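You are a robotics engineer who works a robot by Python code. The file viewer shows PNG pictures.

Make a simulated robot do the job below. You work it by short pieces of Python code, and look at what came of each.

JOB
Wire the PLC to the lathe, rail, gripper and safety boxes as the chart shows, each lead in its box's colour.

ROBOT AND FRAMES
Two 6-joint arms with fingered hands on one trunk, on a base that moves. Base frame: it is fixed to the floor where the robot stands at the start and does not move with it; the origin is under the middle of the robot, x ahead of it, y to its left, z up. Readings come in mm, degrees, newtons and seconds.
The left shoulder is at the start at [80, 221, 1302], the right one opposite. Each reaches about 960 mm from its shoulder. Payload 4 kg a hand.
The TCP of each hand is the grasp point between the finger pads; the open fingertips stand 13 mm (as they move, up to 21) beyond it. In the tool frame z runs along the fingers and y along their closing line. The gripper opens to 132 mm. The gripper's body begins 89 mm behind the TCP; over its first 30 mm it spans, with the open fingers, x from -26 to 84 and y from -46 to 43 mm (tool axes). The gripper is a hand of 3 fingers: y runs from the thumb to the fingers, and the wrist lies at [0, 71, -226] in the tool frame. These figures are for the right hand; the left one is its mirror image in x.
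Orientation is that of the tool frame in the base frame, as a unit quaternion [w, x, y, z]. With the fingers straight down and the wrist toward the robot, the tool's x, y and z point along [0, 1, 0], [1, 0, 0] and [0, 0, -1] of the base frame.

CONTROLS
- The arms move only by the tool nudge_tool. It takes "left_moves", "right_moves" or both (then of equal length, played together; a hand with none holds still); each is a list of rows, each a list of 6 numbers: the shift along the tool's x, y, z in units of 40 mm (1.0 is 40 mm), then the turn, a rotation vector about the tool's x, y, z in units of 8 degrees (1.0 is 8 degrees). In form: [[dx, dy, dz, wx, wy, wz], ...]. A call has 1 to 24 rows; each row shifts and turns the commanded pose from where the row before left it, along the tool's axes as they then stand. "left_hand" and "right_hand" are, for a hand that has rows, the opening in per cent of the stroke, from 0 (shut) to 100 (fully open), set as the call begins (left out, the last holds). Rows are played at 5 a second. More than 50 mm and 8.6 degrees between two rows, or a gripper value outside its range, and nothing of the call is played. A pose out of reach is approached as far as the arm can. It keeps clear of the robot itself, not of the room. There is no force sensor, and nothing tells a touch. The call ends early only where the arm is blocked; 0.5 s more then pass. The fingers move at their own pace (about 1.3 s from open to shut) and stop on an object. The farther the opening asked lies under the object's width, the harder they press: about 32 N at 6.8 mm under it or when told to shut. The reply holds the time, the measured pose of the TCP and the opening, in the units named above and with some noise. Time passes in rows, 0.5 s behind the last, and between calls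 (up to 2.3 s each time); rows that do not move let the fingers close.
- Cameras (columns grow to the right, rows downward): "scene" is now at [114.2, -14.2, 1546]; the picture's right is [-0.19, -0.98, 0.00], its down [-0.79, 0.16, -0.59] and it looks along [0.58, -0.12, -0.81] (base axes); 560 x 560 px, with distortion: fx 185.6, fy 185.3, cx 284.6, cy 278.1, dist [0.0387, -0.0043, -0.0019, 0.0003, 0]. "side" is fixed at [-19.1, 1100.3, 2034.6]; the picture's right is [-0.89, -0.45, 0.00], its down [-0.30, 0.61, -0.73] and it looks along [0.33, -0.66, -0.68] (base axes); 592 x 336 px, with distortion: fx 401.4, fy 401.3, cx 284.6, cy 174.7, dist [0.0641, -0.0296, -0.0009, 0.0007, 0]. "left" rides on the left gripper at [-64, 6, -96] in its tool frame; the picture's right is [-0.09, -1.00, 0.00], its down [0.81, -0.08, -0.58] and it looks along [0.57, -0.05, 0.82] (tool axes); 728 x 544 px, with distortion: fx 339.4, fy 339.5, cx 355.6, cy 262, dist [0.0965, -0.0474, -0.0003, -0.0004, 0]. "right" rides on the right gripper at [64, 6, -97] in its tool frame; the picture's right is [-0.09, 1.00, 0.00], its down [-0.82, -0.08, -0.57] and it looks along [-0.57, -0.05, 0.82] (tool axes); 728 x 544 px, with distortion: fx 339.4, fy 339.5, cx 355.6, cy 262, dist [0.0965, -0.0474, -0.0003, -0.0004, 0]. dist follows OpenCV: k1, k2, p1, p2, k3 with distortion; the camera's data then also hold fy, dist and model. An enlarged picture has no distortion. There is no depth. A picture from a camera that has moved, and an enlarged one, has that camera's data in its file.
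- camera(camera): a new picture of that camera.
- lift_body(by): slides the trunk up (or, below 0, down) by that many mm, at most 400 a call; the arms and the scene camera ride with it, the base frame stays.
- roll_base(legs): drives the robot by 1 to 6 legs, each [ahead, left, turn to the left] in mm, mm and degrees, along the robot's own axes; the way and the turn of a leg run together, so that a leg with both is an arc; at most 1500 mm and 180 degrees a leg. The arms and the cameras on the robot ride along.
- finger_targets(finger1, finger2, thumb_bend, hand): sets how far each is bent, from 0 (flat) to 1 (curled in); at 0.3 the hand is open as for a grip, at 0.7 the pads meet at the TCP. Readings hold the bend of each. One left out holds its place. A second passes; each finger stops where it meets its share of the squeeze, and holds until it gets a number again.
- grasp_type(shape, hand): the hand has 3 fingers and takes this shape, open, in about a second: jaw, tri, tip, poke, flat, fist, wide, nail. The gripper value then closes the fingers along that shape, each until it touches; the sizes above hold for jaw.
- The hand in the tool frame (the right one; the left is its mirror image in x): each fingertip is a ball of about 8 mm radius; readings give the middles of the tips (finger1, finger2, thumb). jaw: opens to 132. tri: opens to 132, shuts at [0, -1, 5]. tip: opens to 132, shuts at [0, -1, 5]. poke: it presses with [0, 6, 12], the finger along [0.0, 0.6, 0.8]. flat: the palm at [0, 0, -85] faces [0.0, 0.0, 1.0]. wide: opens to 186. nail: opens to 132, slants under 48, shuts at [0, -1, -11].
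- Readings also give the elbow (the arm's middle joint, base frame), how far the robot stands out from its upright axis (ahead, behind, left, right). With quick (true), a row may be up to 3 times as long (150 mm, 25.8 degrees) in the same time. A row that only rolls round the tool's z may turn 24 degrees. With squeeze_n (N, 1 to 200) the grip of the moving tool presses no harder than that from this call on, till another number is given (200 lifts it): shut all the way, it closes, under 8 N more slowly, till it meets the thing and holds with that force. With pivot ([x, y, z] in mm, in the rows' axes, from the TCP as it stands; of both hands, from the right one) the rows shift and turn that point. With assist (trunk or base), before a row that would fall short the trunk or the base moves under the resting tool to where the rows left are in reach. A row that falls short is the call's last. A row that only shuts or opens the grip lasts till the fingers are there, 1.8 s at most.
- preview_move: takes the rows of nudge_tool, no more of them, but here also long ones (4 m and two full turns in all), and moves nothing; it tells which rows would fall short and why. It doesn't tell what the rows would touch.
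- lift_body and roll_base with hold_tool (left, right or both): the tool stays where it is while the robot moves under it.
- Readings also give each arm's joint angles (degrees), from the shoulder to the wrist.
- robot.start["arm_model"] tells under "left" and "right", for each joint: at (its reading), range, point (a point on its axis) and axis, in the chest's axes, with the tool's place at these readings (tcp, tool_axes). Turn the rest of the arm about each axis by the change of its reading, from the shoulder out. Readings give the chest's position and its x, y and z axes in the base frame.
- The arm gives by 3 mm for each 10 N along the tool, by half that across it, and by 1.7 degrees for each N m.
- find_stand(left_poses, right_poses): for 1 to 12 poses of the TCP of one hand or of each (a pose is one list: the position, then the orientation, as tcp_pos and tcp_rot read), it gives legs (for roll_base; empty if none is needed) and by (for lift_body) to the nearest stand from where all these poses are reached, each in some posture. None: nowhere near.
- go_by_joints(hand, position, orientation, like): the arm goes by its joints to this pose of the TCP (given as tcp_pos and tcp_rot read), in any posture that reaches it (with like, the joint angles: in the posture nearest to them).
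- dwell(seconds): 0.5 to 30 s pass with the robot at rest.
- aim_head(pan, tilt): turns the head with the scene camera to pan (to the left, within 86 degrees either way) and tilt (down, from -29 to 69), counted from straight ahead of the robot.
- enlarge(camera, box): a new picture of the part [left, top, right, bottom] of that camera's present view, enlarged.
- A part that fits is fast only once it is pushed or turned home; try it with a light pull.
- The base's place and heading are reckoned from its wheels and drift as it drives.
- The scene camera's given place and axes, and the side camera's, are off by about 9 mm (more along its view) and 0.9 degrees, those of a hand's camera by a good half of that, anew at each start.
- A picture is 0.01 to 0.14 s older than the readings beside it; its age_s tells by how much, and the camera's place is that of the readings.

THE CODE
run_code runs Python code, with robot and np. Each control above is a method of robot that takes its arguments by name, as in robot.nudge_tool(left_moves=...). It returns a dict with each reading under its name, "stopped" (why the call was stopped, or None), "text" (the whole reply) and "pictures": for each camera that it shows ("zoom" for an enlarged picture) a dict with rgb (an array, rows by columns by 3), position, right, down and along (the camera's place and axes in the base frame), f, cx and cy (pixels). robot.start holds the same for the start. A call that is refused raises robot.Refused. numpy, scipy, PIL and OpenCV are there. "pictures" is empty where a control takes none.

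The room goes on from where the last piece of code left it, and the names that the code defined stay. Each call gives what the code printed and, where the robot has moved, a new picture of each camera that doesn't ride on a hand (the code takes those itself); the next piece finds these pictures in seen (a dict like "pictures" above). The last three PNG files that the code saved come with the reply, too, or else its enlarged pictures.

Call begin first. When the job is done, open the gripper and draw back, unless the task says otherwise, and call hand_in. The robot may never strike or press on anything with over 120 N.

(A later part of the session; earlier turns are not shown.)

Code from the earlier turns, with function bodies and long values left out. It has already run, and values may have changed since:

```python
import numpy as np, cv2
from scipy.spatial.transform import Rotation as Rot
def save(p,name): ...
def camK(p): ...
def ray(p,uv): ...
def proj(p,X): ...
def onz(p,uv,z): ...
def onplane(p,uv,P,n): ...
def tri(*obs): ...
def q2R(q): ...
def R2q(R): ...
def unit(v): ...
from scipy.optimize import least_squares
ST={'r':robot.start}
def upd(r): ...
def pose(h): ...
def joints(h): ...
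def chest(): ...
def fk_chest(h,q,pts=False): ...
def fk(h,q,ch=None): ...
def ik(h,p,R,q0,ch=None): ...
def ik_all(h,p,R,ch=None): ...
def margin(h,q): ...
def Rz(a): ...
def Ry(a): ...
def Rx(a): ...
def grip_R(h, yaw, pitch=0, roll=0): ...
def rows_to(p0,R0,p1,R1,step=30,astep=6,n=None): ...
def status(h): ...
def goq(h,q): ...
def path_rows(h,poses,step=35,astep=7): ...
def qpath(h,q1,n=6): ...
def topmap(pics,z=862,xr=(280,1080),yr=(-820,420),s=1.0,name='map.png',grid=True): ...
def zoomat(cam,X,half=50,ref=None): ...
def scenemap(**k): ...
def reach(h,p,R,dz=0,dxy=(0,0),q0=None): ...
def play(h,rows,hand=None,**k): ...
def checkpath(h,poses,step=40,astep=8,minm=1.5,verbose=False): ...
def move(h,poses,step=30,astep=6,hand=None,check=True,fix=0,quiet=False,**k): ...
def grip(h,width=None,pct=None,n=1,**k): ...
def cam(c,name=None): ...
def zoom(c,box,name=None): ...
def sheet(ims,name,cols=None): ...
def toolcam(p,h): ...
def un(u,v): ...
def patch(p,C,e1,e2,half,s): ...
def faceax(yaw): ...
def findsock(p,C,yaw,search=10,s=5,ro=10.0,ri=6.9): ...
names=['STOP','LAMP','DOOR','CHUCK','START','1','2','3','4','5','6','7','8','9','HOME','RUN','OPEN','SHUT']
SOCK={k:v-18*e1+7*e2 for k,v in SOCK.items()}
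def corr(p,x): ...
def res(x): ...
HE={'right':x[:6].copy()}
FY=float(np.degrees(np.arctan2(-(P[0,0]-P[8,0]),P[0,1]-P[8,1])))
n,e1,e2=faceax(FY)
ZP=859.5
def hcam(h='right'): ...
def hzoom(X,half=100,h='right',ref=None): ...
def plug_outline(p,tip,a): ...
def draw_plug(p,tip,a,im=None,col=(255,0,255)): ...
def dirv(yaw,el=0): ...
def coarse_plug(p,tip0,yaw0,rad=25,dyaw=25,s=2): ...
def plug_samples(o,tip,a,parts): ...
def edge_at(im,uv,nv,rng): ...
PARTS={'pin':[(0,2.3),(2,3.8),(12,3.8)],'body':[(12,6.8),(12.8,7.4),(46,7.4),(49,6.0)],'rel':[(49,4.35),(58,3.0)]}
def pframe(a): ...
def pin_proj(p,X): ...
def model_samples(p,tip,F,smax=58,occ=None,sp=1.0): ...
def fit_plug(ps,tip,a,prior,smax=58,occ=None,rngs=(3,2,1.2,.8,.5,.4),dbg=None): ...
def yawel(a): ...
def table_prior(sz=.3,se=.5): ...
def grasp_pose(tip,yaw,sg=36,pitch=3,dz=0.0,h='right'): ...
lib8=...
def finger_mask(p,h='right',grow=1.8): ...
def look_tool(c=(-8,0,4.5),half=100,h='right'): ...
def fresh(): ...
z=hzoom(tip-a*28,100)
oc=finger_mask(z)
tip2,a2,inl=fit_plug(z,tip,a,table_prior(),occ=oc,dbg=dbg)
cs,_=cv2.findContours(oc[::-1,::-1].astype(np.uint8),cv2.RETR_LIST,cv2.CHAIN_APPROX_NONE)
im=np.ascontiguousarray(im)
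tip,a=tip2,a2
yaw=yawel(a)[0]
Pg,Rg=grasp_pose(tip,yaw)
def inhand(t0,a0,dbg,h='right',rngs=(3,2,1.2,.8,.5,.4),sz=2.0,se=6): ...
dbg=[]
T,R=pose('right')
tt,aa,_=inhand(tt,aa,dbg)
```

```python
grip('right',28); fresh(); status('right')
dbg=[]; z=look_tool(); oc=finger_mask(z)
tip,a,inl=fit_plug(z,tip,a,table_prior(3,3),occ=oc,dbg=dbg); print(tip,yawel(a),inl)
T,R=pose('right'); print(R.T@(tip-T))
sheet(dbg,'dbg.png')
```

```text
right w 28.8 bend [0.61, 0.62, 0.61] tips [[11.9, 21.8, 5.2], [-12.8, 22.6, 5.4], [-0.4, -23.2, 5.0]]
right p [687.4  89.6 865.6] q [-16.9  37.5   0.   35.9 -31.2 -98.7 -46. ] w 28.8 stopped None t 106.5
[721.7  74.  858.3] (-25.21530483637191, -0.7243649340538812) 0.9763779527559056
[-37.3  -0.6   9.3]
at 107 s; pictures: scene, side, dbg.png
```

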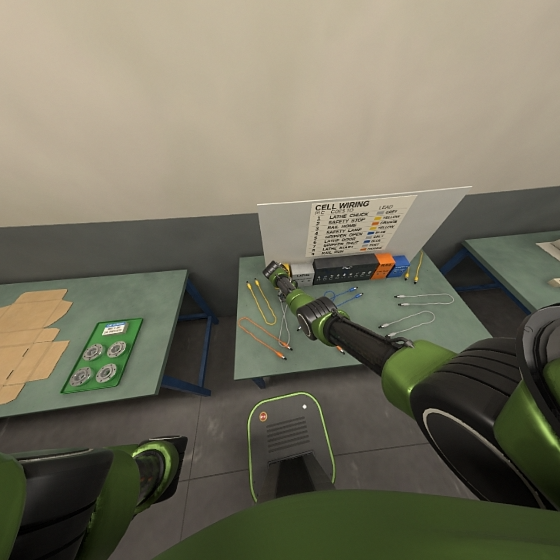

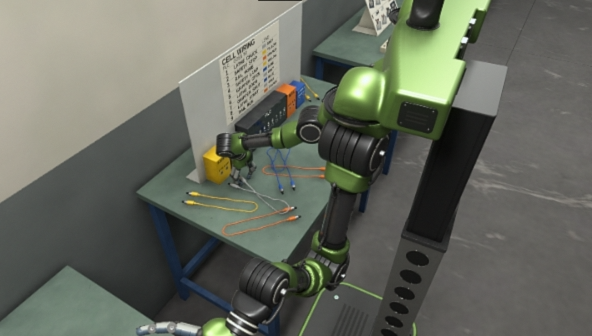

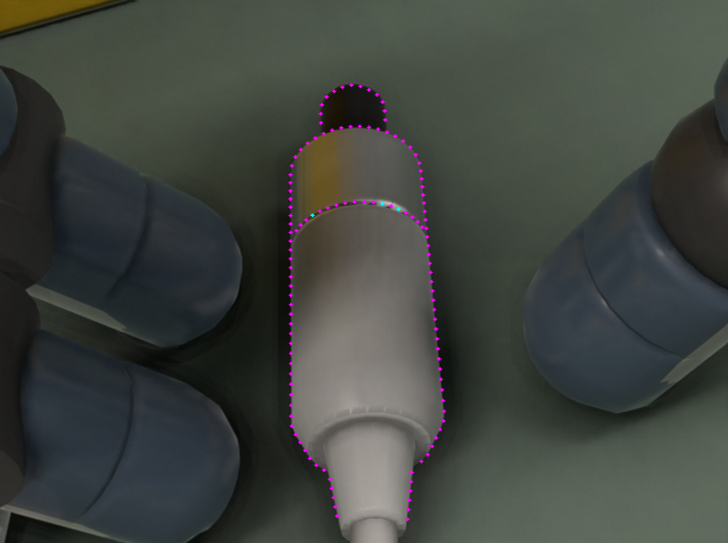

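```python
yaw=yawel(a)[0]
Pg,Rg=grasp_pose(tip,yaw,sg=32,pitch=0,dz=1)
move('right',(Pg,Rg),step=5)
T,R=pose('right'); tt,aa=R.T@(tip-T),R.T@a
for i in range(6):
    dbg=[]; tt,aa,_=inhand(tt,aa,dbg,sz=10,se=10); print('  z',pose('right')[0],ST['r']['right_fingertips'])
    if i<5: play('right',[[0,0,1/40,0,0,0]]); tt=tt-[0,0,1]
sheet(dbg,'dbg.png')
```

```text
right at [692.1  88.7 866.3] err [-0.9  0.7  0. ] ang 0.26 q [-16.  45.   0.  22. -29. -95. -44.] w 28.8
in hand: tip [-32.3   0.9   7.7] axis at x=0 [1.  7.1] yaw -0.1 pitch 1.1 inl 0.96
  z [692.1  88.7 866.3] [[11.9, 21.8, 5.2], [-12.8, 22.6, 5.4], [-0.4, -23.2, 5.0]]
in hand: tip [-32.2   0.8   7.7] axis at x=0 [0.9 7.1] yaw -0.1 pitch 1.0 inl 0.94
  z [691.9  88.7 866.4] [[11.9, 21.8, 5.2], [-12.8, 22.6, 5.4], [-0.4, -23.2, 5.0]]
in hand: tip [-30.3  -0.1   5.4] axis at x=0 [-0.1  5. ] yaw -0.1 pitch 0.9 inl 0.97
  z [694.   87.9 864.5] [[11.9, 21.8, 5.2], [-12.8, 22.6, 5.4], [-0.4, -23.2, 5.0]]
in hand: tip [-30.1  -0.2   5.4] axis at x=0 [-0.2  4.9] yaw -0.1 pitch 1.0 inl 0.96
  z [694.   87.9 864.4] [[11.9, 21.8, 5.2], [-12.8, 22.6, 5.4], [-0.4, -23.2, 5.0]]
in hand: tip [-30.1  -0.1   5.4] axis at x=0 [-0.1  4.8] yaw -0.1 pitch 1.1 inl 0.93
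  z [694.   87.8 864.4] [[11.9, 21.8, 5.2], [-12.8, 22.6, 5.4], [-0.4, -23.2, 5.0]]
in hand: tip [-30.1  -0.6   5.8] axis at x=0 [-0.5  5.3] yaw -0.1 pitch 1.1 inl 0.94
  z [694.1  88.1 865. ] [[12.3, 21.5, 5.6], [-11.7, 21.9, 6.2], [-0.2, -23.3, 5.1]]
at 111 s; pictures: scene, side, dbg.png
```

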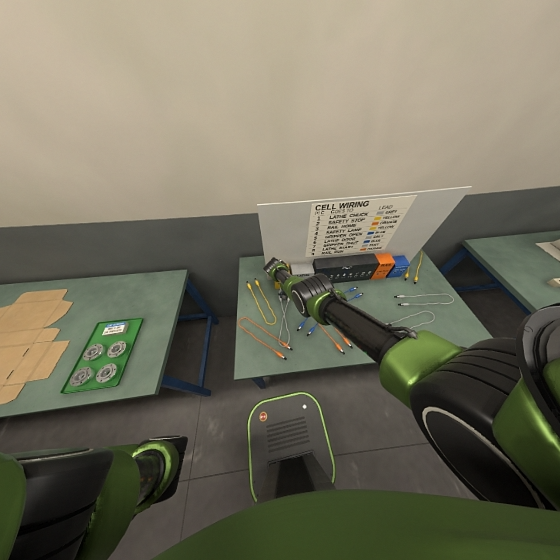

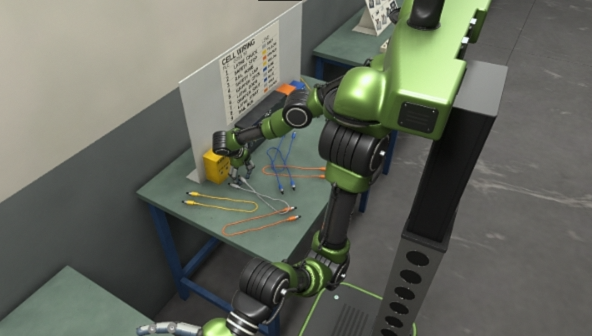

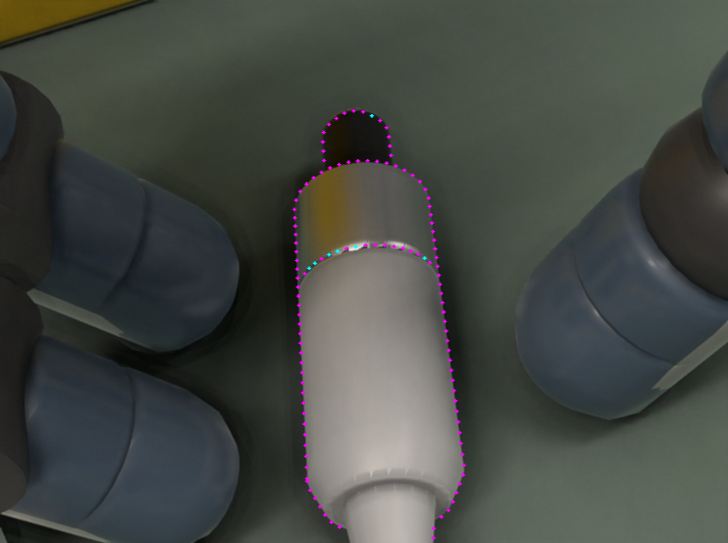

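```python
tt=np.array([-30.1,-.5,5.6])
grip('right',pct=0,squeeze_n=10); fresh(); status('right'); print(ST['r']['right_fingertips'])
dbg=[]; tt,aa,_=inhand(tt,aa,dbg)
sheet(dbg,'dbg.png')
```

```text
right w 5.7 bend [0.67, 0.67, 0.68] tips [[11.9, 13.5, 6.2], [-11.6, 12.8, 6.2], [-0.3, -15.4, 4.7]]
right p [692.7  87.8 864. ] q [-15.9  48.8   0.   13.7 -29.2 -91.2 -41.9] w 9.8 stopped None t 112.7
[[11.9, 13.1, 4.5], [-11.6, 12.8, 4.6], [-0.1, -13.7, 4.0]]
in hand: tip [-31.4  -0.3   5.1] axis at x=0 [-0.   4.7] yaw -0.5 pitch 0.6 inl 0.97
at 113 s; pictures: scene, side, dbg.png
```

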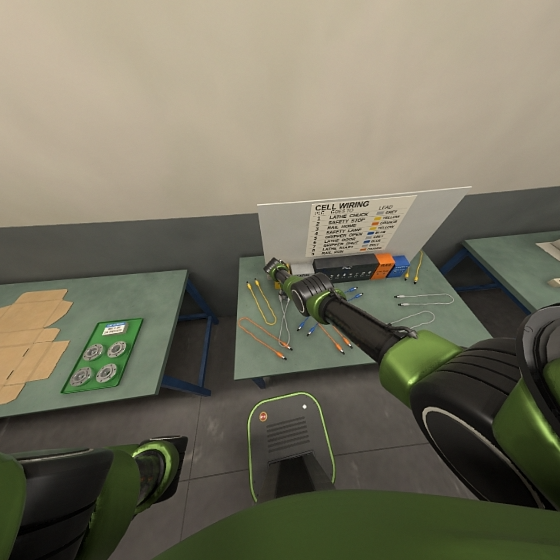

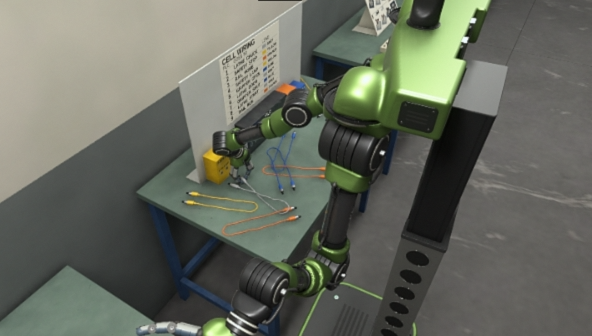

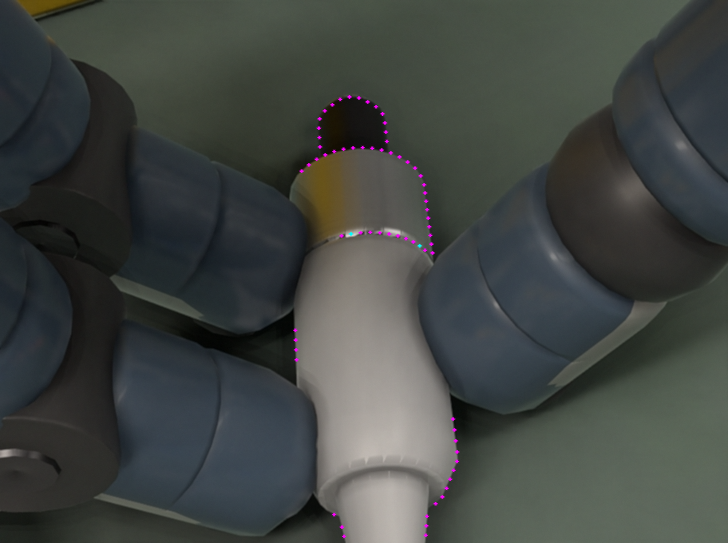

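```python
T,R=pose('right')
move('right',(T+[0,0,50],R),step=8,check=False); fresh(); print(ST['r']['right_fingertips'])
dbg=[]; tt,aa,_=inhand(tt,aa,dbg)
T,R=pose('right')
move('right',(np.array([660,20,915.]),grip_R('right',FY,0)),step=15,astep=4); fresh(); print(ST['r']['right_fingertips'])
tt,aa,_=inhand(tt,aa,dbg)
sheet(dbg,'dbg.png'); save(cam('right')['rgb'][::-1,::-1],'right.png')
```

```text
right at [691.8  88.9 910.6] err [-0.9  1.1 -3.4] ang 0.11 q [ -16.   38.    0.   44.  -31. -108.  -52.] w 9.6
[[11.9, 13.1, 4.5], [-11.6, 12.8, 4.6], [-0.1, -13.7, 4.0]]
in hand: tip [-32.7  -1.4   6.2] axis at x=0 [-1.2  6.1] yaw -0.4 pitch 0.2 inl 0.97
right at [659.9  18.3 916. ] err [-0.1 -1.7  1. ] ang 0.12 q [ -11.   22.    0.   70.  -39. -101.  -79.] w 9.7
[[11.9, 13.1, 4.5], [-11.6, 12.8, 4.6], [-0.1, -13.7, 4.0]]
in hand: tip [-32.3  -0.4   6.5] axis at x=0 [-0.1  6.5] yaw -0.4 pitch -0.0 inl 0.94
at 118 s; pictures: scene, side, dbg.png, right.png
```

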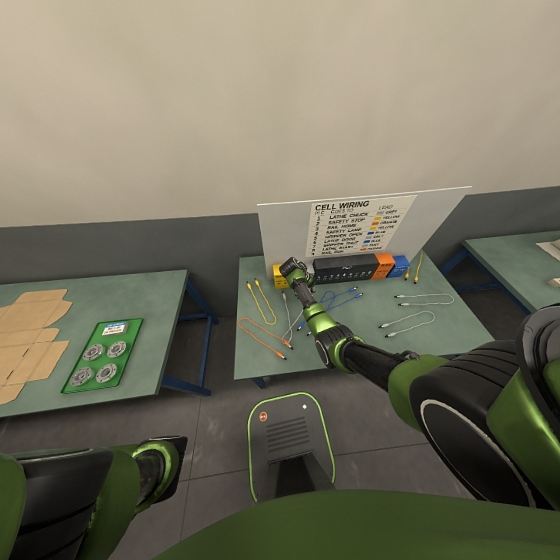

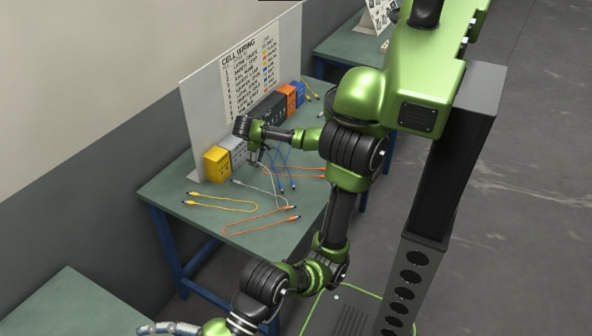

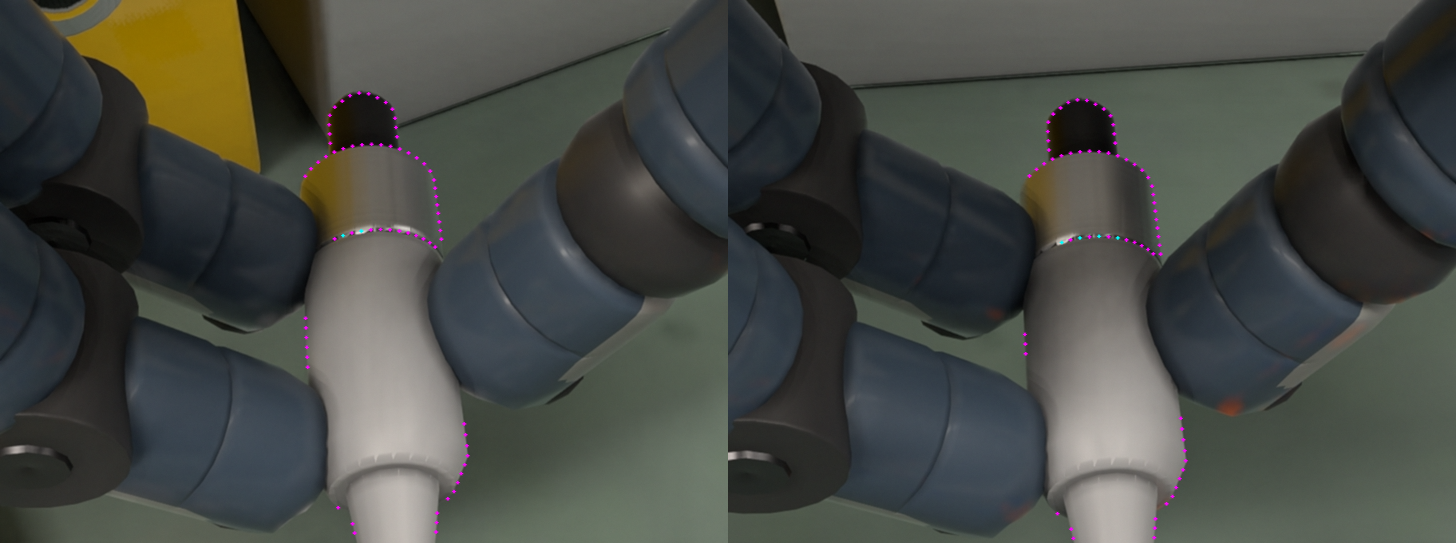

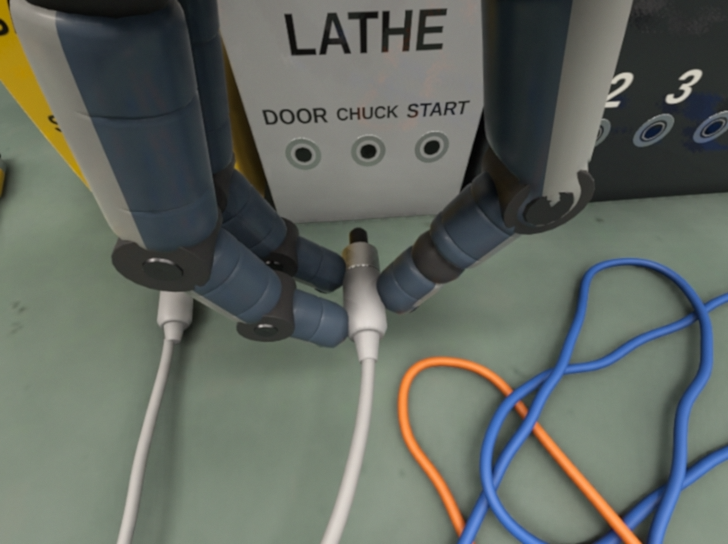

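```python
lib9=r'''
def plug_pose_for(S,gap,tt,aa,roll=0,pitch=0,h='right'):
    n=faceax(FY)[0]; R=grip_R(h,FY,0,roll); v=R@aa; ax=np.cross(v,n); s=np.linalg.norm(ax)
    if s>1e-6: R=Rot.from_rotvec(ax/s*np.arcsin(min(s,1))).as_matrix()@R
    if pitch: R=Rot.from_rotvec(-np.radians(pitch)*(Rz(FY)@[0,1,0])).as_matrix()@R
    return S-n*gap-R@tt,R
def see_socks(keys,p=None,search=8,minsc=.62):
    p=p or hcam(); out={}
    for k in keys:
        X,sc,_,xy=findsock(p,SOCK[k],FY,search)
        if sc>minsc: out[k]=(X,sc,xy)
    return p,out
def fit_shift(p,out,sz=0.6):
    # shift of the socket row that explains the seen sockets
    o=np.array(p['position'])
    def f(d):
        r=[]
        for k,(X,sc,xy) in out.items():
            v=unit(X-o); e=SOCK[k]+d-o; r+=list((e-v*np.dot(e,v))/.08)
        return np.r_[r,d[2]/sz,d[:2]/10]
    s=least_squares(f,np.zeros(3)); return s.x
'''
open('lib9.py','w').write(lib9); exec(lib9)
for k,o in zip(names,[-216.5,-182,-123.3,-88.8,-54.2]): SOCK[k]=SOCK['1']+e1*o
SOCK['HOME']=SOCK['9']+e1*54.5; SOCK['RUN']=SOCK['9']+e1*89.4; SOCK['SHUT']=SOCK['OPEN']+e1*34.9
for gap in (70,45,25):
    P_,R_=plug_pose_for(SOCK['1'],gap,tt,aa); move('right',(P_,R_),step=15,astep=4); fresh()
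    p,out=see_socks(['CHUCK','START','1','2','3']); print({k:(np.round(v[2],2).tolist(),round(v[1],2)) for k,v in out.items()}, fit_shift(p,out), fit_shift(p,out,30))
    dbg=[]; tt,aa,_=inhand(tt,aa,dbg)
sheet([p['rgb'][::-1,::-1],dbg[0]],'dbg.png')
```

```text
right at [646.1 -76.7 909.5] err [1.3 1.6 0.6] ang 0.23 q [ -0.  18.   0.  74. -40. -95. -89.] w 9.7
{'1': ([1.08, -1.07], 0.9), '2': ([0.89, -1.01], 0.9)} [ 1.  -1.2  0.3] [ 0.9 -1.2  0.5]
in hand: tip [-31.7  -2.1   6. ] axis at x=0 [-1.7  6.4] yaw -0.8 pitch -0.6 inl 0.94
right at [670.2 -78.3 907. ] err [-0.2  0.4 -1.7] ang 0.31 q [ -0.  23.   0.  68. -40. -93. -88.] w 9.5
{'1': ([0.27, -1.01], 0.9), '2': ([-0.02, -0.9], 0.9)} [ 1.3 -0.4  0. ] [ 1.2 -0.4  0.1]
in hand: tip [-32.4  -1.3   5.9] axis at x=0 [-0.7  6.3] yaw -1.1 pitch -0.7 inl 0.94
right at [689.1 -82.  909. ] err [-0.6 -0.9  0.4] ang 0.37 q [  0.  27.   0.  62. -40. -91. -87.] w 8.9
{'1': ([0.65, -2.74], 0.93), '2': ([0.19, -2.78], 0.88)} [ 2.  -0.9  1. ] [ 1.6 -0.8  1.4]
in hand: tip [-32.3  -2.9   5. ] axis at x=0 [-2.   5.7] yaw -1.7 pitch -1.2 inl 0.95
at 126 s; pictures: scene, side, dbg.png
```

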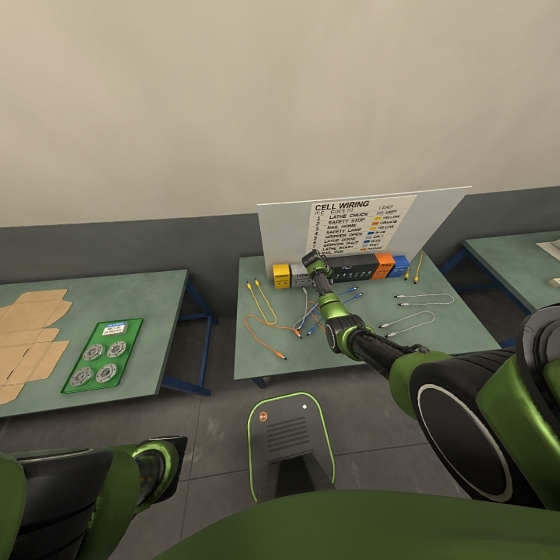

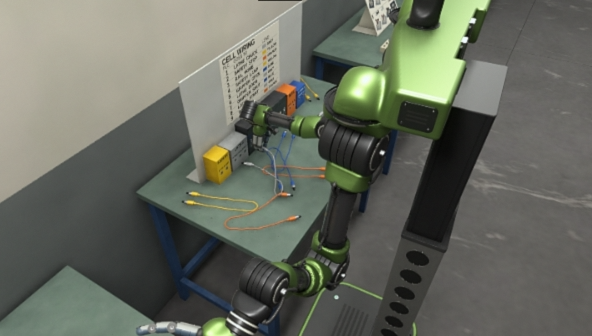

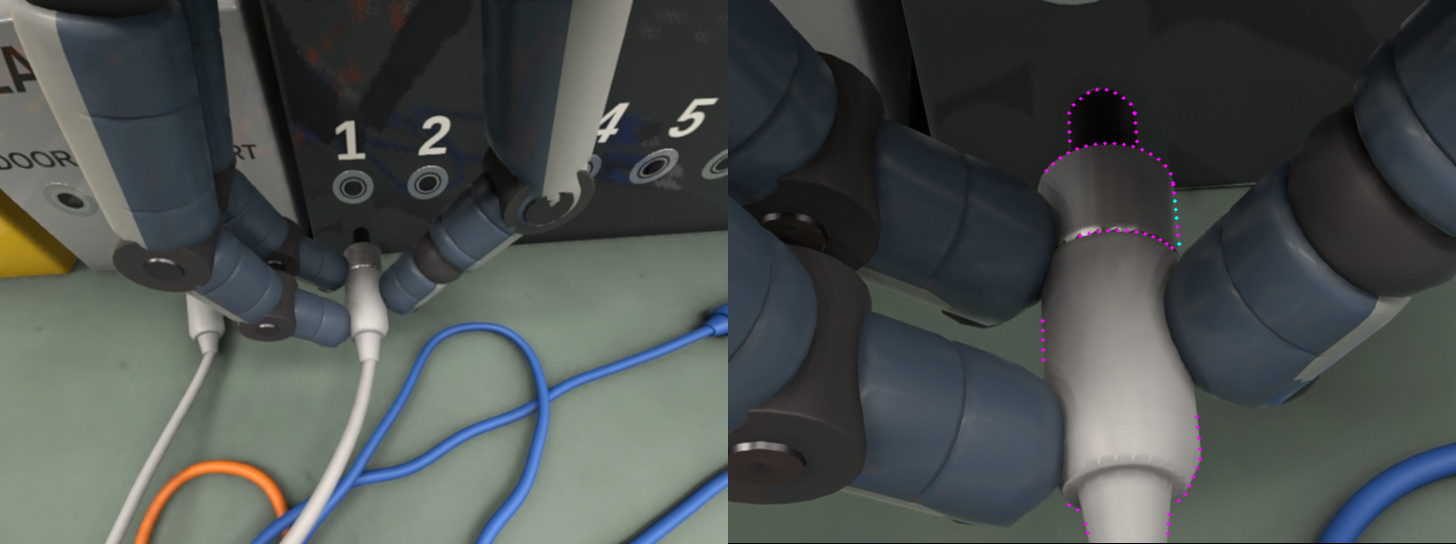

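```python
lib10=r'''
G={}
def ring_fit(z,S0,sz=1.0,occ=None,dbg=None):
    # 3D centre of a socket ring from its outer and inner edge in an enlarged picture
    n,e1,e2=faceax(FY); im=np.log(cv2.GaussianBlur(np.asarray(z['rgb']).astype(np.float32),(0,0),1.0)+25); S=np.array(S0,float)
    t=np.linspace(0,2*np.pi,60,endpoint=False); U=np.cos(t)[:,None]*e1+np.sin(t)[:,None]*e2; V=-np.sin(t)[:,None]*e1+np.cos(t)[:,None]*e2
    L=np.r_[U*9.5,U*6.42]; V=np.r_[V,V]; pxmm=z['f']/np.dot(S-z['position'],z['along']); H,W=im.shape[:2]
    for rng in (.8,.5,.35):
        uv=pin_proj(z,S+L); e=pin_proj(z,S+L+V*.1)-uv; N=np.c_[e[:,1],-e[:,0]]/np.linalg.norm(e,axis=1)[:,None]; tg=[];wt=[]
        for u,nv in zip(uv,N):
            if not(3<u[0]<W-4 and 3<u[1]<H-4) or (occ is not None and occ[int(u[1]),int(u[0])]): tg.append(u);wt.append(0);continue
            tt,pr=edge_at(im,u,nv,max(rng*pxmm,2.5)); dg=np.gradient(pr,axis=0)*2; m=dg.mean(1,keepdims=True); g=np.sqrt(m[:,0]**2+9*((dg-m)**2).mean(1))
            i=int(np.argmax(g[1:-1]))+1; d=.5*(g[i-1]-g[i+1])/(g[i-1]-2*g[i]+g[i+1]-1e-9); tg.append(u+nv*(tt[i]+.5*np.clip(d,-1,1))); wt.append(min(g[i]/.04,1))
        tg=np.array(tg);wt=np.array(wt)
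        f=lambda x:np.r_[wt*((pin_proj(z,x+L)-tg)*N).sum(1)/pxmm/.12,(x[2]-S0[2])/sz]
        S=least_squares(f,S,loss='cauchy').x
    r=((pin_proj(z,S+L)-tg)*N).sum(1)/pxmm; ok=(np.abs(r)<.15)&(wt>.3)
    if dbg is not None:
        for u,o,w in zip(pin_proj(z,S+L),ok,wt):
            if w>0: cv2.circle(dbg,(int((W-1-u[0])*16),int((H-1-u[1])*16)),16,(0,255,0) if o else (255,0,0),-1,cv2.LINE_AA,4)
    return S,int(ok.sum())
def plug_mask(z,tip,a,grow=.8):
    H,W=z['rgb'].shape[:2]; m=np.zeros((H,W),np.uint8); F=pframe(a); t=np.linspace(0,2*np.pi,32,endpoint=False)
    for k,pr in PARTS.items():
        L=np.concatenate([np.c_[np.full(32,-s+(grow if s in(0,12) else 0)),(r+grow)*np.cos(t),(r+grow)*np.sin(t)] for s,r in pr])
        cv2.fillConvexPoly(m,cv2.convexHull(pin_proj(z,tip+L@F.T).astype(np.int32)),1)
    return m>0
def measure(key,dbg=None,h='right',half=None):
    T,R=pose(h); ref=hcam(h); n,e1,e2=faceax(FY); tt,aa=G['tt'],G['aa']
    ua=proj(ref,SOCK[key]+[0,0,12]); ub=proj(ref,T+R@(tt-aa*54)); c=(ua+ub)/2
    hv=max(np.abs(ua-ub)[1]/2+8,60); hu=hv*728/544
    z=corr(zoom(h,[c[0]-hu,c[1]-hv,c[0]+hu,c[1]+hv]),HE[h]); oc=finger_mask(z,h)
    a0=aa.copy(); c0=tt-aa*(tt[0]/aa[0])
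    def pr(t,a):
        t_=R.T@(t-T); a_=R.T@a; c=t_-a_*(t_[0]/a_[0])
        return np.array([(c[2]-c0[2])/1.0,(c[2]-5.5)/2.,np.degrees(a_[2]-a0[2])/3])
    d=[]; tip,a,inl=fit_plug(z,T+R@tt,R@aa,pr,occ=oc,dbg=d,rngs=(2.5,1.5,.8,.5,.4))
    G['tt'],G['aa']=R.T@(tip-T),R.T@a; im=np.ascontiguousarray(d[0])
    gap=np.dot(SOCK[key]-tip,n)
    X,sc,_,xy=findsock(z,SOCK[key],FY,6)
    if sc<.45: X=SOCK[key]
    o=np.array(z['position']); v=unit(X-o); X=o+v*np.dot(SOCK[key]-o,v)
    S,ok=ring_fit(z,X,1.0,oc|plug_mask(z,tip,a),im)
    if ok>=35: SOCK[key]=S.copy()
    else: S=SOCK[key]
    e=S-tip; yw,el=yawel(a); tt,aa=G['tt'],G['aa']
    print('%s gap %.1f right %.1f up %.1f | yaw %.1f el %.1f | tip'%(key,e@n,e@e1,e[2],yw-FY,el),tt,'inl %.2f ring %d (%.2f)'%(inl,ok,sc),'S',S,'w',ST['r'][h+'_grip_width'])
    if dbg is not None: dbg.append(im)
    return e,tip,a
def step(d,h='right',rot=None,about=None,n=None):
    T,R=pose(h); R1=R; T1=T+d
    if rot is not None:
        dR=Rot.from_rotvec(rot).as_matrix(); R1=dR@R; T1=about+dR@(T-about)+d
    r=play(h,rows_to(T,R,T1,R1,8,3,n)); return r
def servo(key,gaps,dbg,gain=1.0,up=0.0):
    n=faceax(FY)[0]; e,tip,a=measure(key)
    for g in gaps:
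        lat=e-n*(e@n)+[0,0,up]; rv=np.cross(a,n); rv[:2]*=0.5
        step(n*(e@n-g)+lat*gain,rot=rv if (g>4 and np.linalg.norm(rv)>np.radians(.8)) else None,about=tip); fresh()
        e,tip,a=measure(key,dbg)
    return e
'''
open('lib10.py','w').write(lib10); exec(lib10)
G.update(tt=tt,aa=aa); SOCK['1']=SOCK['1']+[1.6,-.8,1]
dbg=[]; e=servo('1',[14,7,3],dbg); sheet(dbg,'dbg.png',3)
```

```text
1 gap 26.9 right -2.0 up 0.2 | yaw -0.7 el 0.4 | tip [-32.4  -2.9   5.2] inl 0.89 ring 112 (0.86) S [748.4 -86.9 903.5] w 8.9
1 gap 16.5 right 1.2 up -1.9 | yaw -0.8 el -1.4 | tip [-30.2  -3.9   7.5] inl 0.73 ring 114 (0.88) S [748.3 -88.  901.2] w 8.8
1 gap 5.0 right 0.5 up 1.5 | yaw 0.2 el 1.2 | tip [-31.2  -1.6   6. ] inl 0.97 ring 87 (0.49) S [748.6 -86.5 902.1] w 8.8
1 gap 2.5 right -0.0 up 0.3 | yaw 0.3 el 0.4 | tip [-31.3  -2.1   6. ] inl 0.97 ring 85 (0.39) S [748.8 -86.9 902.8] w 8.8
at 130 s; pictures: scene, side
```

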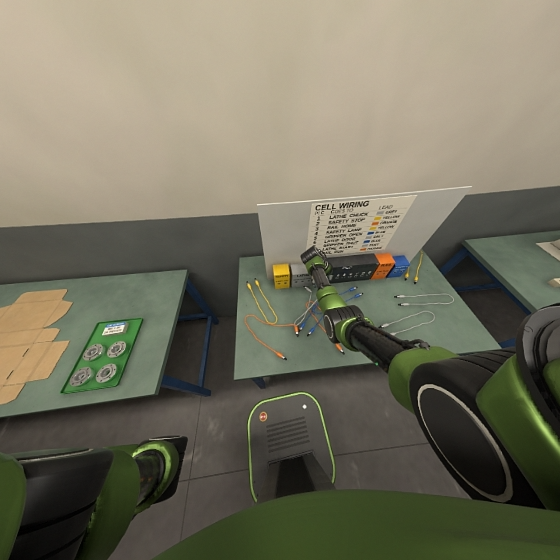

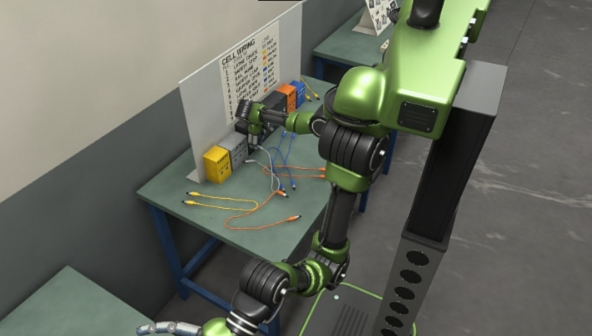

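View /workdir/runs/start0/dbg.png

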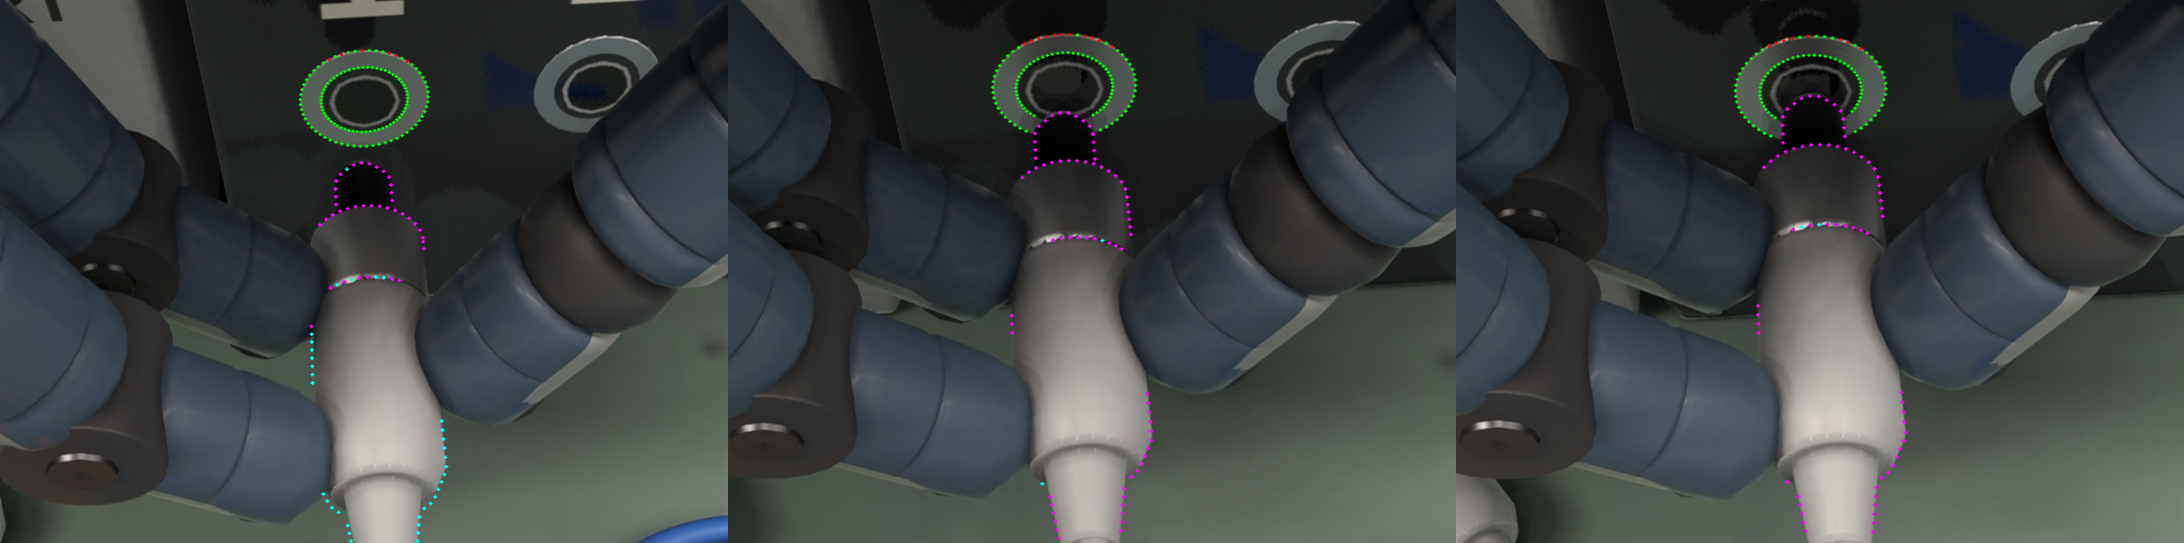

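```python
dbg=[]
for d in (4.5,4):
    step(n*d); fresh(); e,tip,a=measure('1',dbg); print(pose('right')[0],ST['r']['right_fingertips'])
sheet(dbg,'dbg.png',2)
```

```text
1 gap -1.2 right -0.1 up -0.7 | yaw -0.2 el 4.1 | tip [-31.2  -1.1   4.1] inl 0.93 ring 85 (0.48) S [748.7 -86.5 902.9] w 8.8
[718.7 -84.1 907.7] [[12.0, 12.2, 4.7], [-12.5, 11.6, 5.7], [0.5, -13.6, 4.0]]
1 gap -2.4 right -0.1 up -1.1 | yaw -0.5 el 3.7 | tip [-30.4  -1.9   5.2] inl 0.86 ring 69 (0.53) S [748.4 -86.9 901.7] w 8.8
[720.6 -83.9 908. ] [[12.0, 12.2, 4.7], [-12.5, 11.6, 5.7], [0.5, -13.6, 4.0]]
at 132 s; pictures: scene, side, dbg.png
```

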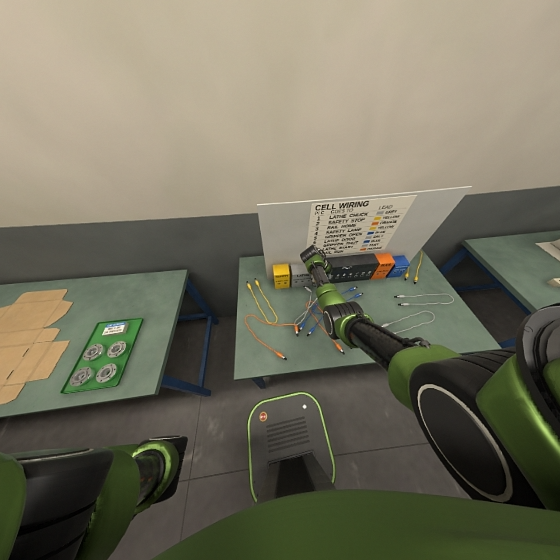

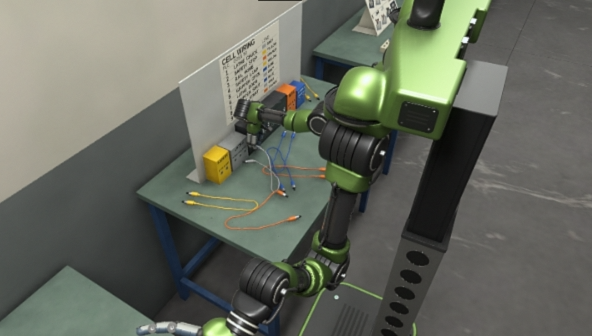

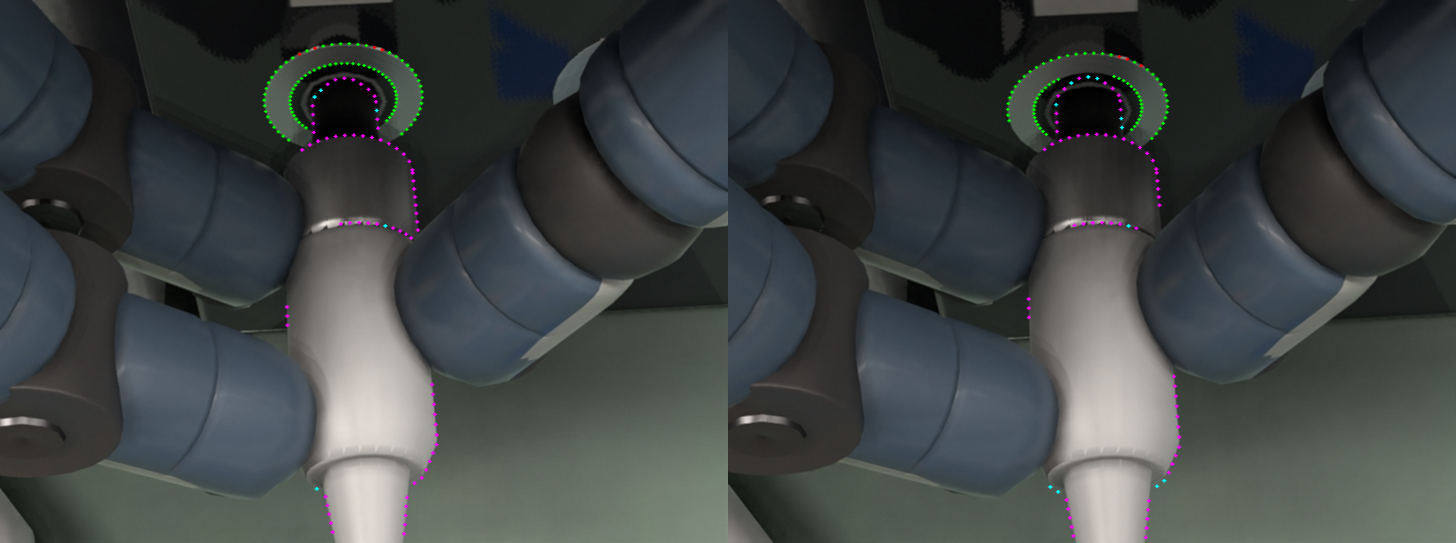

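```python
a_=zoomat('side',pose('right')[0]+[0,0,70],50); b_=zoomat('scene',pose('right')[0]+[0,0,70],47)
sheet([a_,b_],'dbg.png'); print(pose('right')[1].round(3).tolist())
```

```text
[[-0.999, 0.046, -0.002], [0.046, 0.999, 0.002], [0.002, 0.002, -1.0]]
at 132 s; pictures: dbg.png
```

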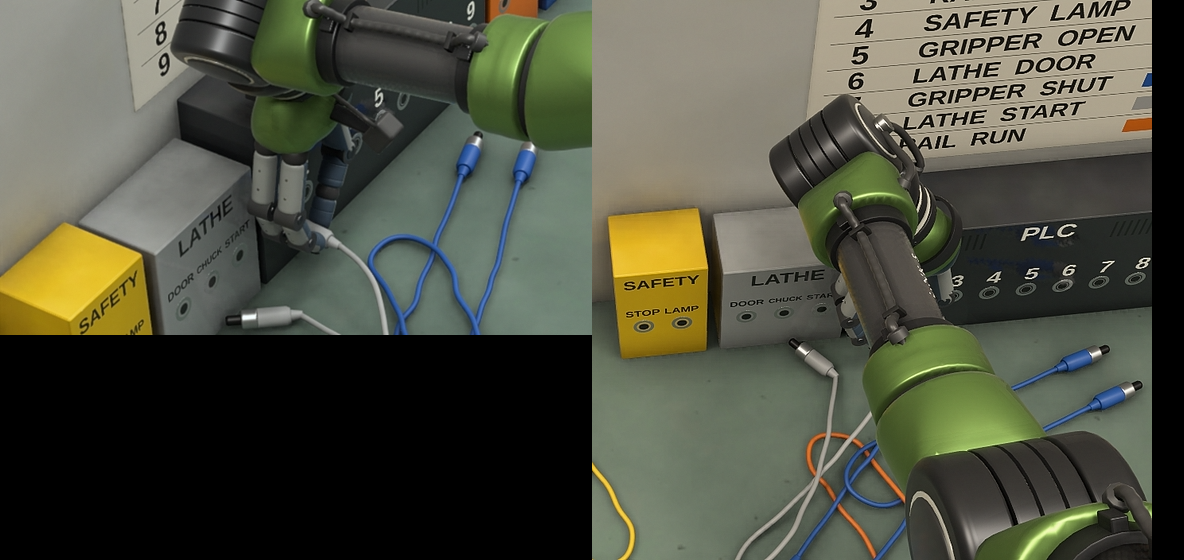

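```python
dbg=[]
T,R=pose('right'); left=Rz(FY)@[0,1,0]
step(np.zeros(3),rot=-np.radians(4)*left,about=T+R@np.array([-12,0,5.]),n=2); fresh(); e,tip,a=measure('1',dbg); print(pose('right')[0],ST['r']['right_fingertips'])
step(n*3); fresh(); e,tip,a=measure('1',dbg); print(pose('right')[0],ST['r']['right_fingertips'])
sheet(dbg,'dbg.png',2)
```

```text
1 gap -2.8 right -0.1 up -0.5 | yaw 0.5 el 3.6 | tip [-32.7  -1.2   8. ] inl 0.89 ring 68 (0.50) S [750.3 -86.9 901.7] w 8.8
[720.  -84.5 908. ] [[12.0, 12.2, 4.7], [-12.5, 11.6, 5.7], [0.5, -13.6, 4.0]]
1 gap -3.4 right -0.0 up -0.6 | yaw 0.2 el 6.9 | tip [-31.   -2.    5.1] inl 0.90 ring 68 (0.52) S [749.4 -86.8 902.7] w 8.7
[721.6 -83.8 906.3] [[12.0, 12.2, 4.7], [-12.5, 11.6, 5.7], [0.5, -13.6, 4.0]]
at 135 s; pictures: scene, side, dbg.png
```

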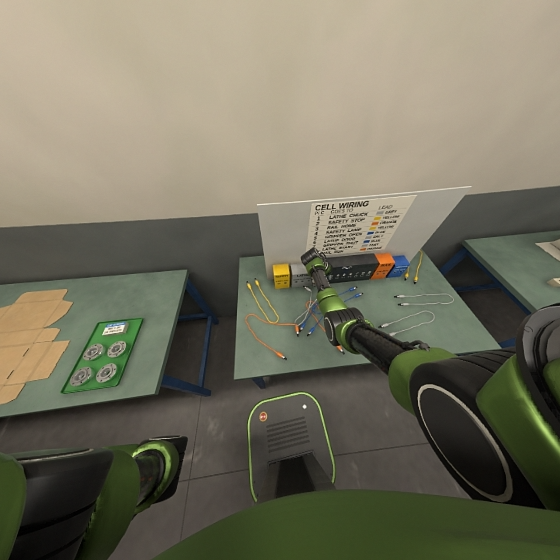

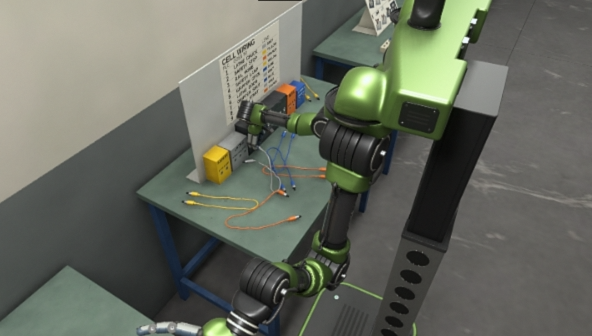

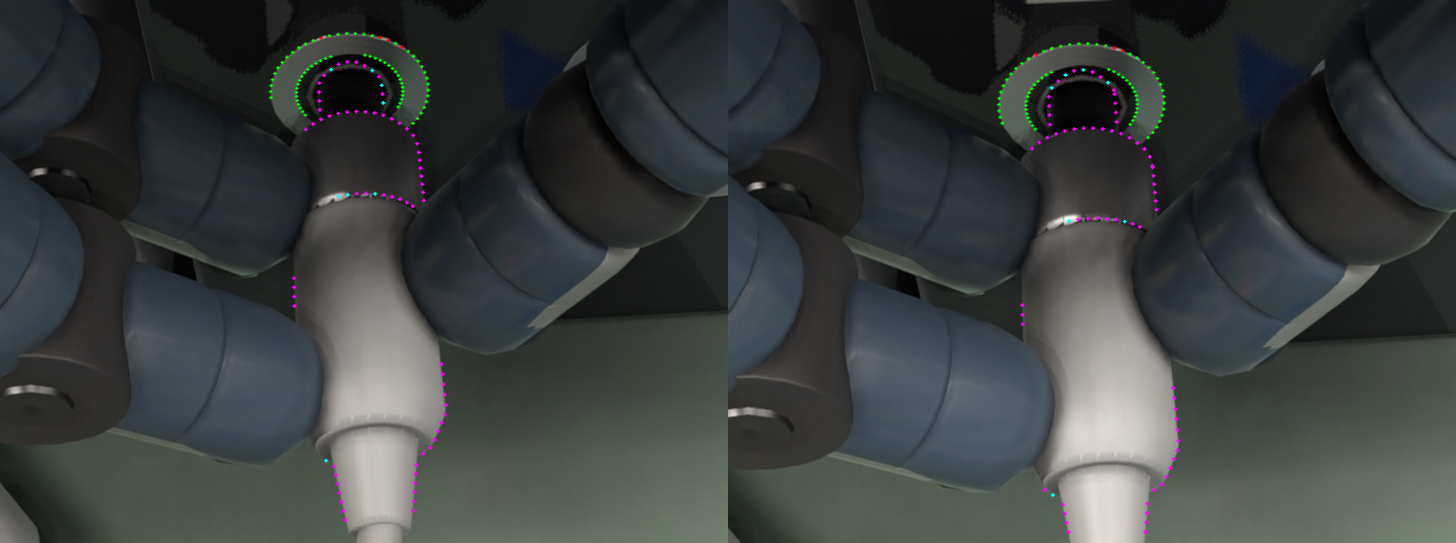

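```python
def hang(h='right'):
    T,R=pose(h); M=Rz(-FY)@R@(grip_R(h,0,0).T); a=Rot.from_matrix(M).as_euler('XYZ',degrees=True); return 'roll %.1f pitch %.1f yaw %.1f'%(a[0],-a[1],a[2])
print(hang())
dbg=[]
for i in range(2):
    step(np.array([0,0,2.])); fresh(); e,tip,a=measure('1',dbg); print(pose('right')[0],hang())
sheet(dbg,'dbg.png',2)
```

```text
roll 0.2 pitch 3.7 yaw 2.0
1 gap -3.2 right -0.0 up -1.0 | yaw -0.5 el 6.2 | tip [-30.1  -2.3   5.8] inl 0.87 ring 66 (0.50) S [748.4 -86.9 902.7] w 9.3
[721.3 -83.5 907.6] roll 0.2 pitch 3.7 yaw 1.9
1 gap -7.0 right 0.8 up -4.5 | yaw -1.9 el 4.0 | tip [-30.2  -1.9   7.4] inl 0.55 ring 13 (0.19) S [748.4 -86.9 902.7] w 5.9
[724.9 -83.4 912.4] roll 0.2 pitch 4.1 yaw 2.0
at 137 s; pictures: scene, side, dbg.png
```

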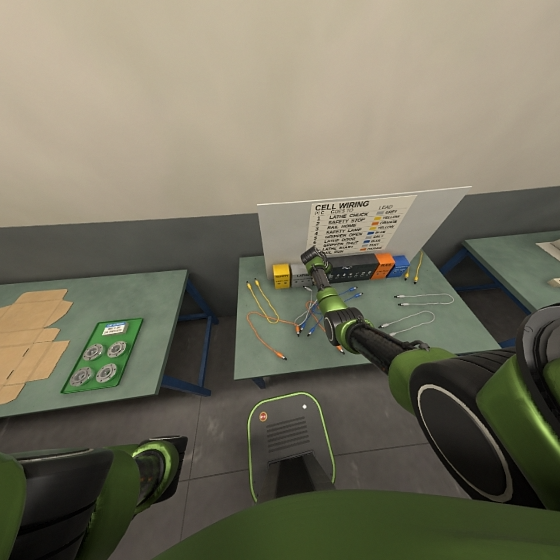

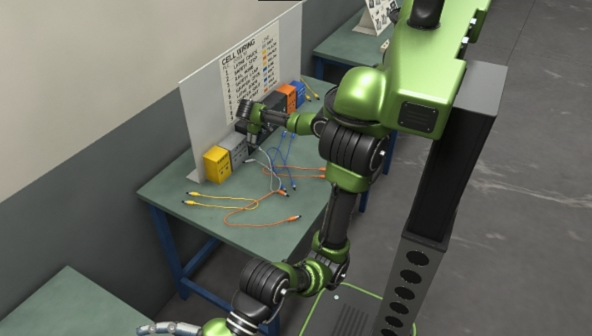

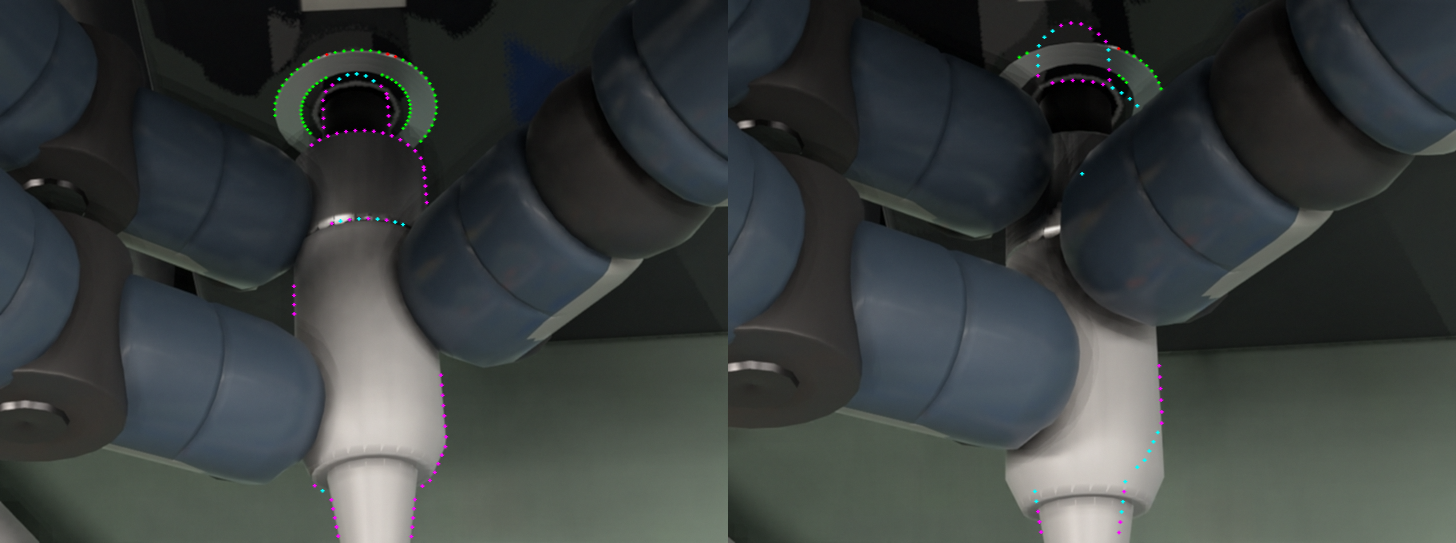

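```python
grip('right',30)
T,R=pose('right'); move('right',(T+[-8,0,25],R),step=8); fresh()
ims=[]
z1=hzoom(SOCK['1']-n*20,90); ims.append(z1['rgb'][::-1,::-1])
move('right',(np.array([690,-160,960.]),grip_R('right',50,10)),hand=70); fresh()
z2=hzoom(SOCK['1']-n*20,70); ims.append(z2['rgb'][::-1,::-1])
ims.append(cam('right')['rgb'][::-1,::-1]); ims.append(zoomat('side',SOCK['1'],50)['rgb'])
sheet(ims,'dbg.png',2)
```

```text
right w 30.5 bend [0.61, 0.61, 0.6] tips [[11.5, 23.7, 5.4], [-12.5, 21.7, 5.4], [-0.5, -23.9, 4.2]]
right at [717.  -83.9 935.3] err [-2.7  0.9 -1. ] ang 0.11 q [  0.  28.   0.  65. -40. -90. -87.] w 30.6
right at [ 689.8 -161.3  961.6] err [-0.2 -1.3  1.6] ang 0.34 q [  16.   15.    0.   87.   -9.  -62. -152.] w 91.7
at 143 s; pictures: scene, side, dbg.png
```

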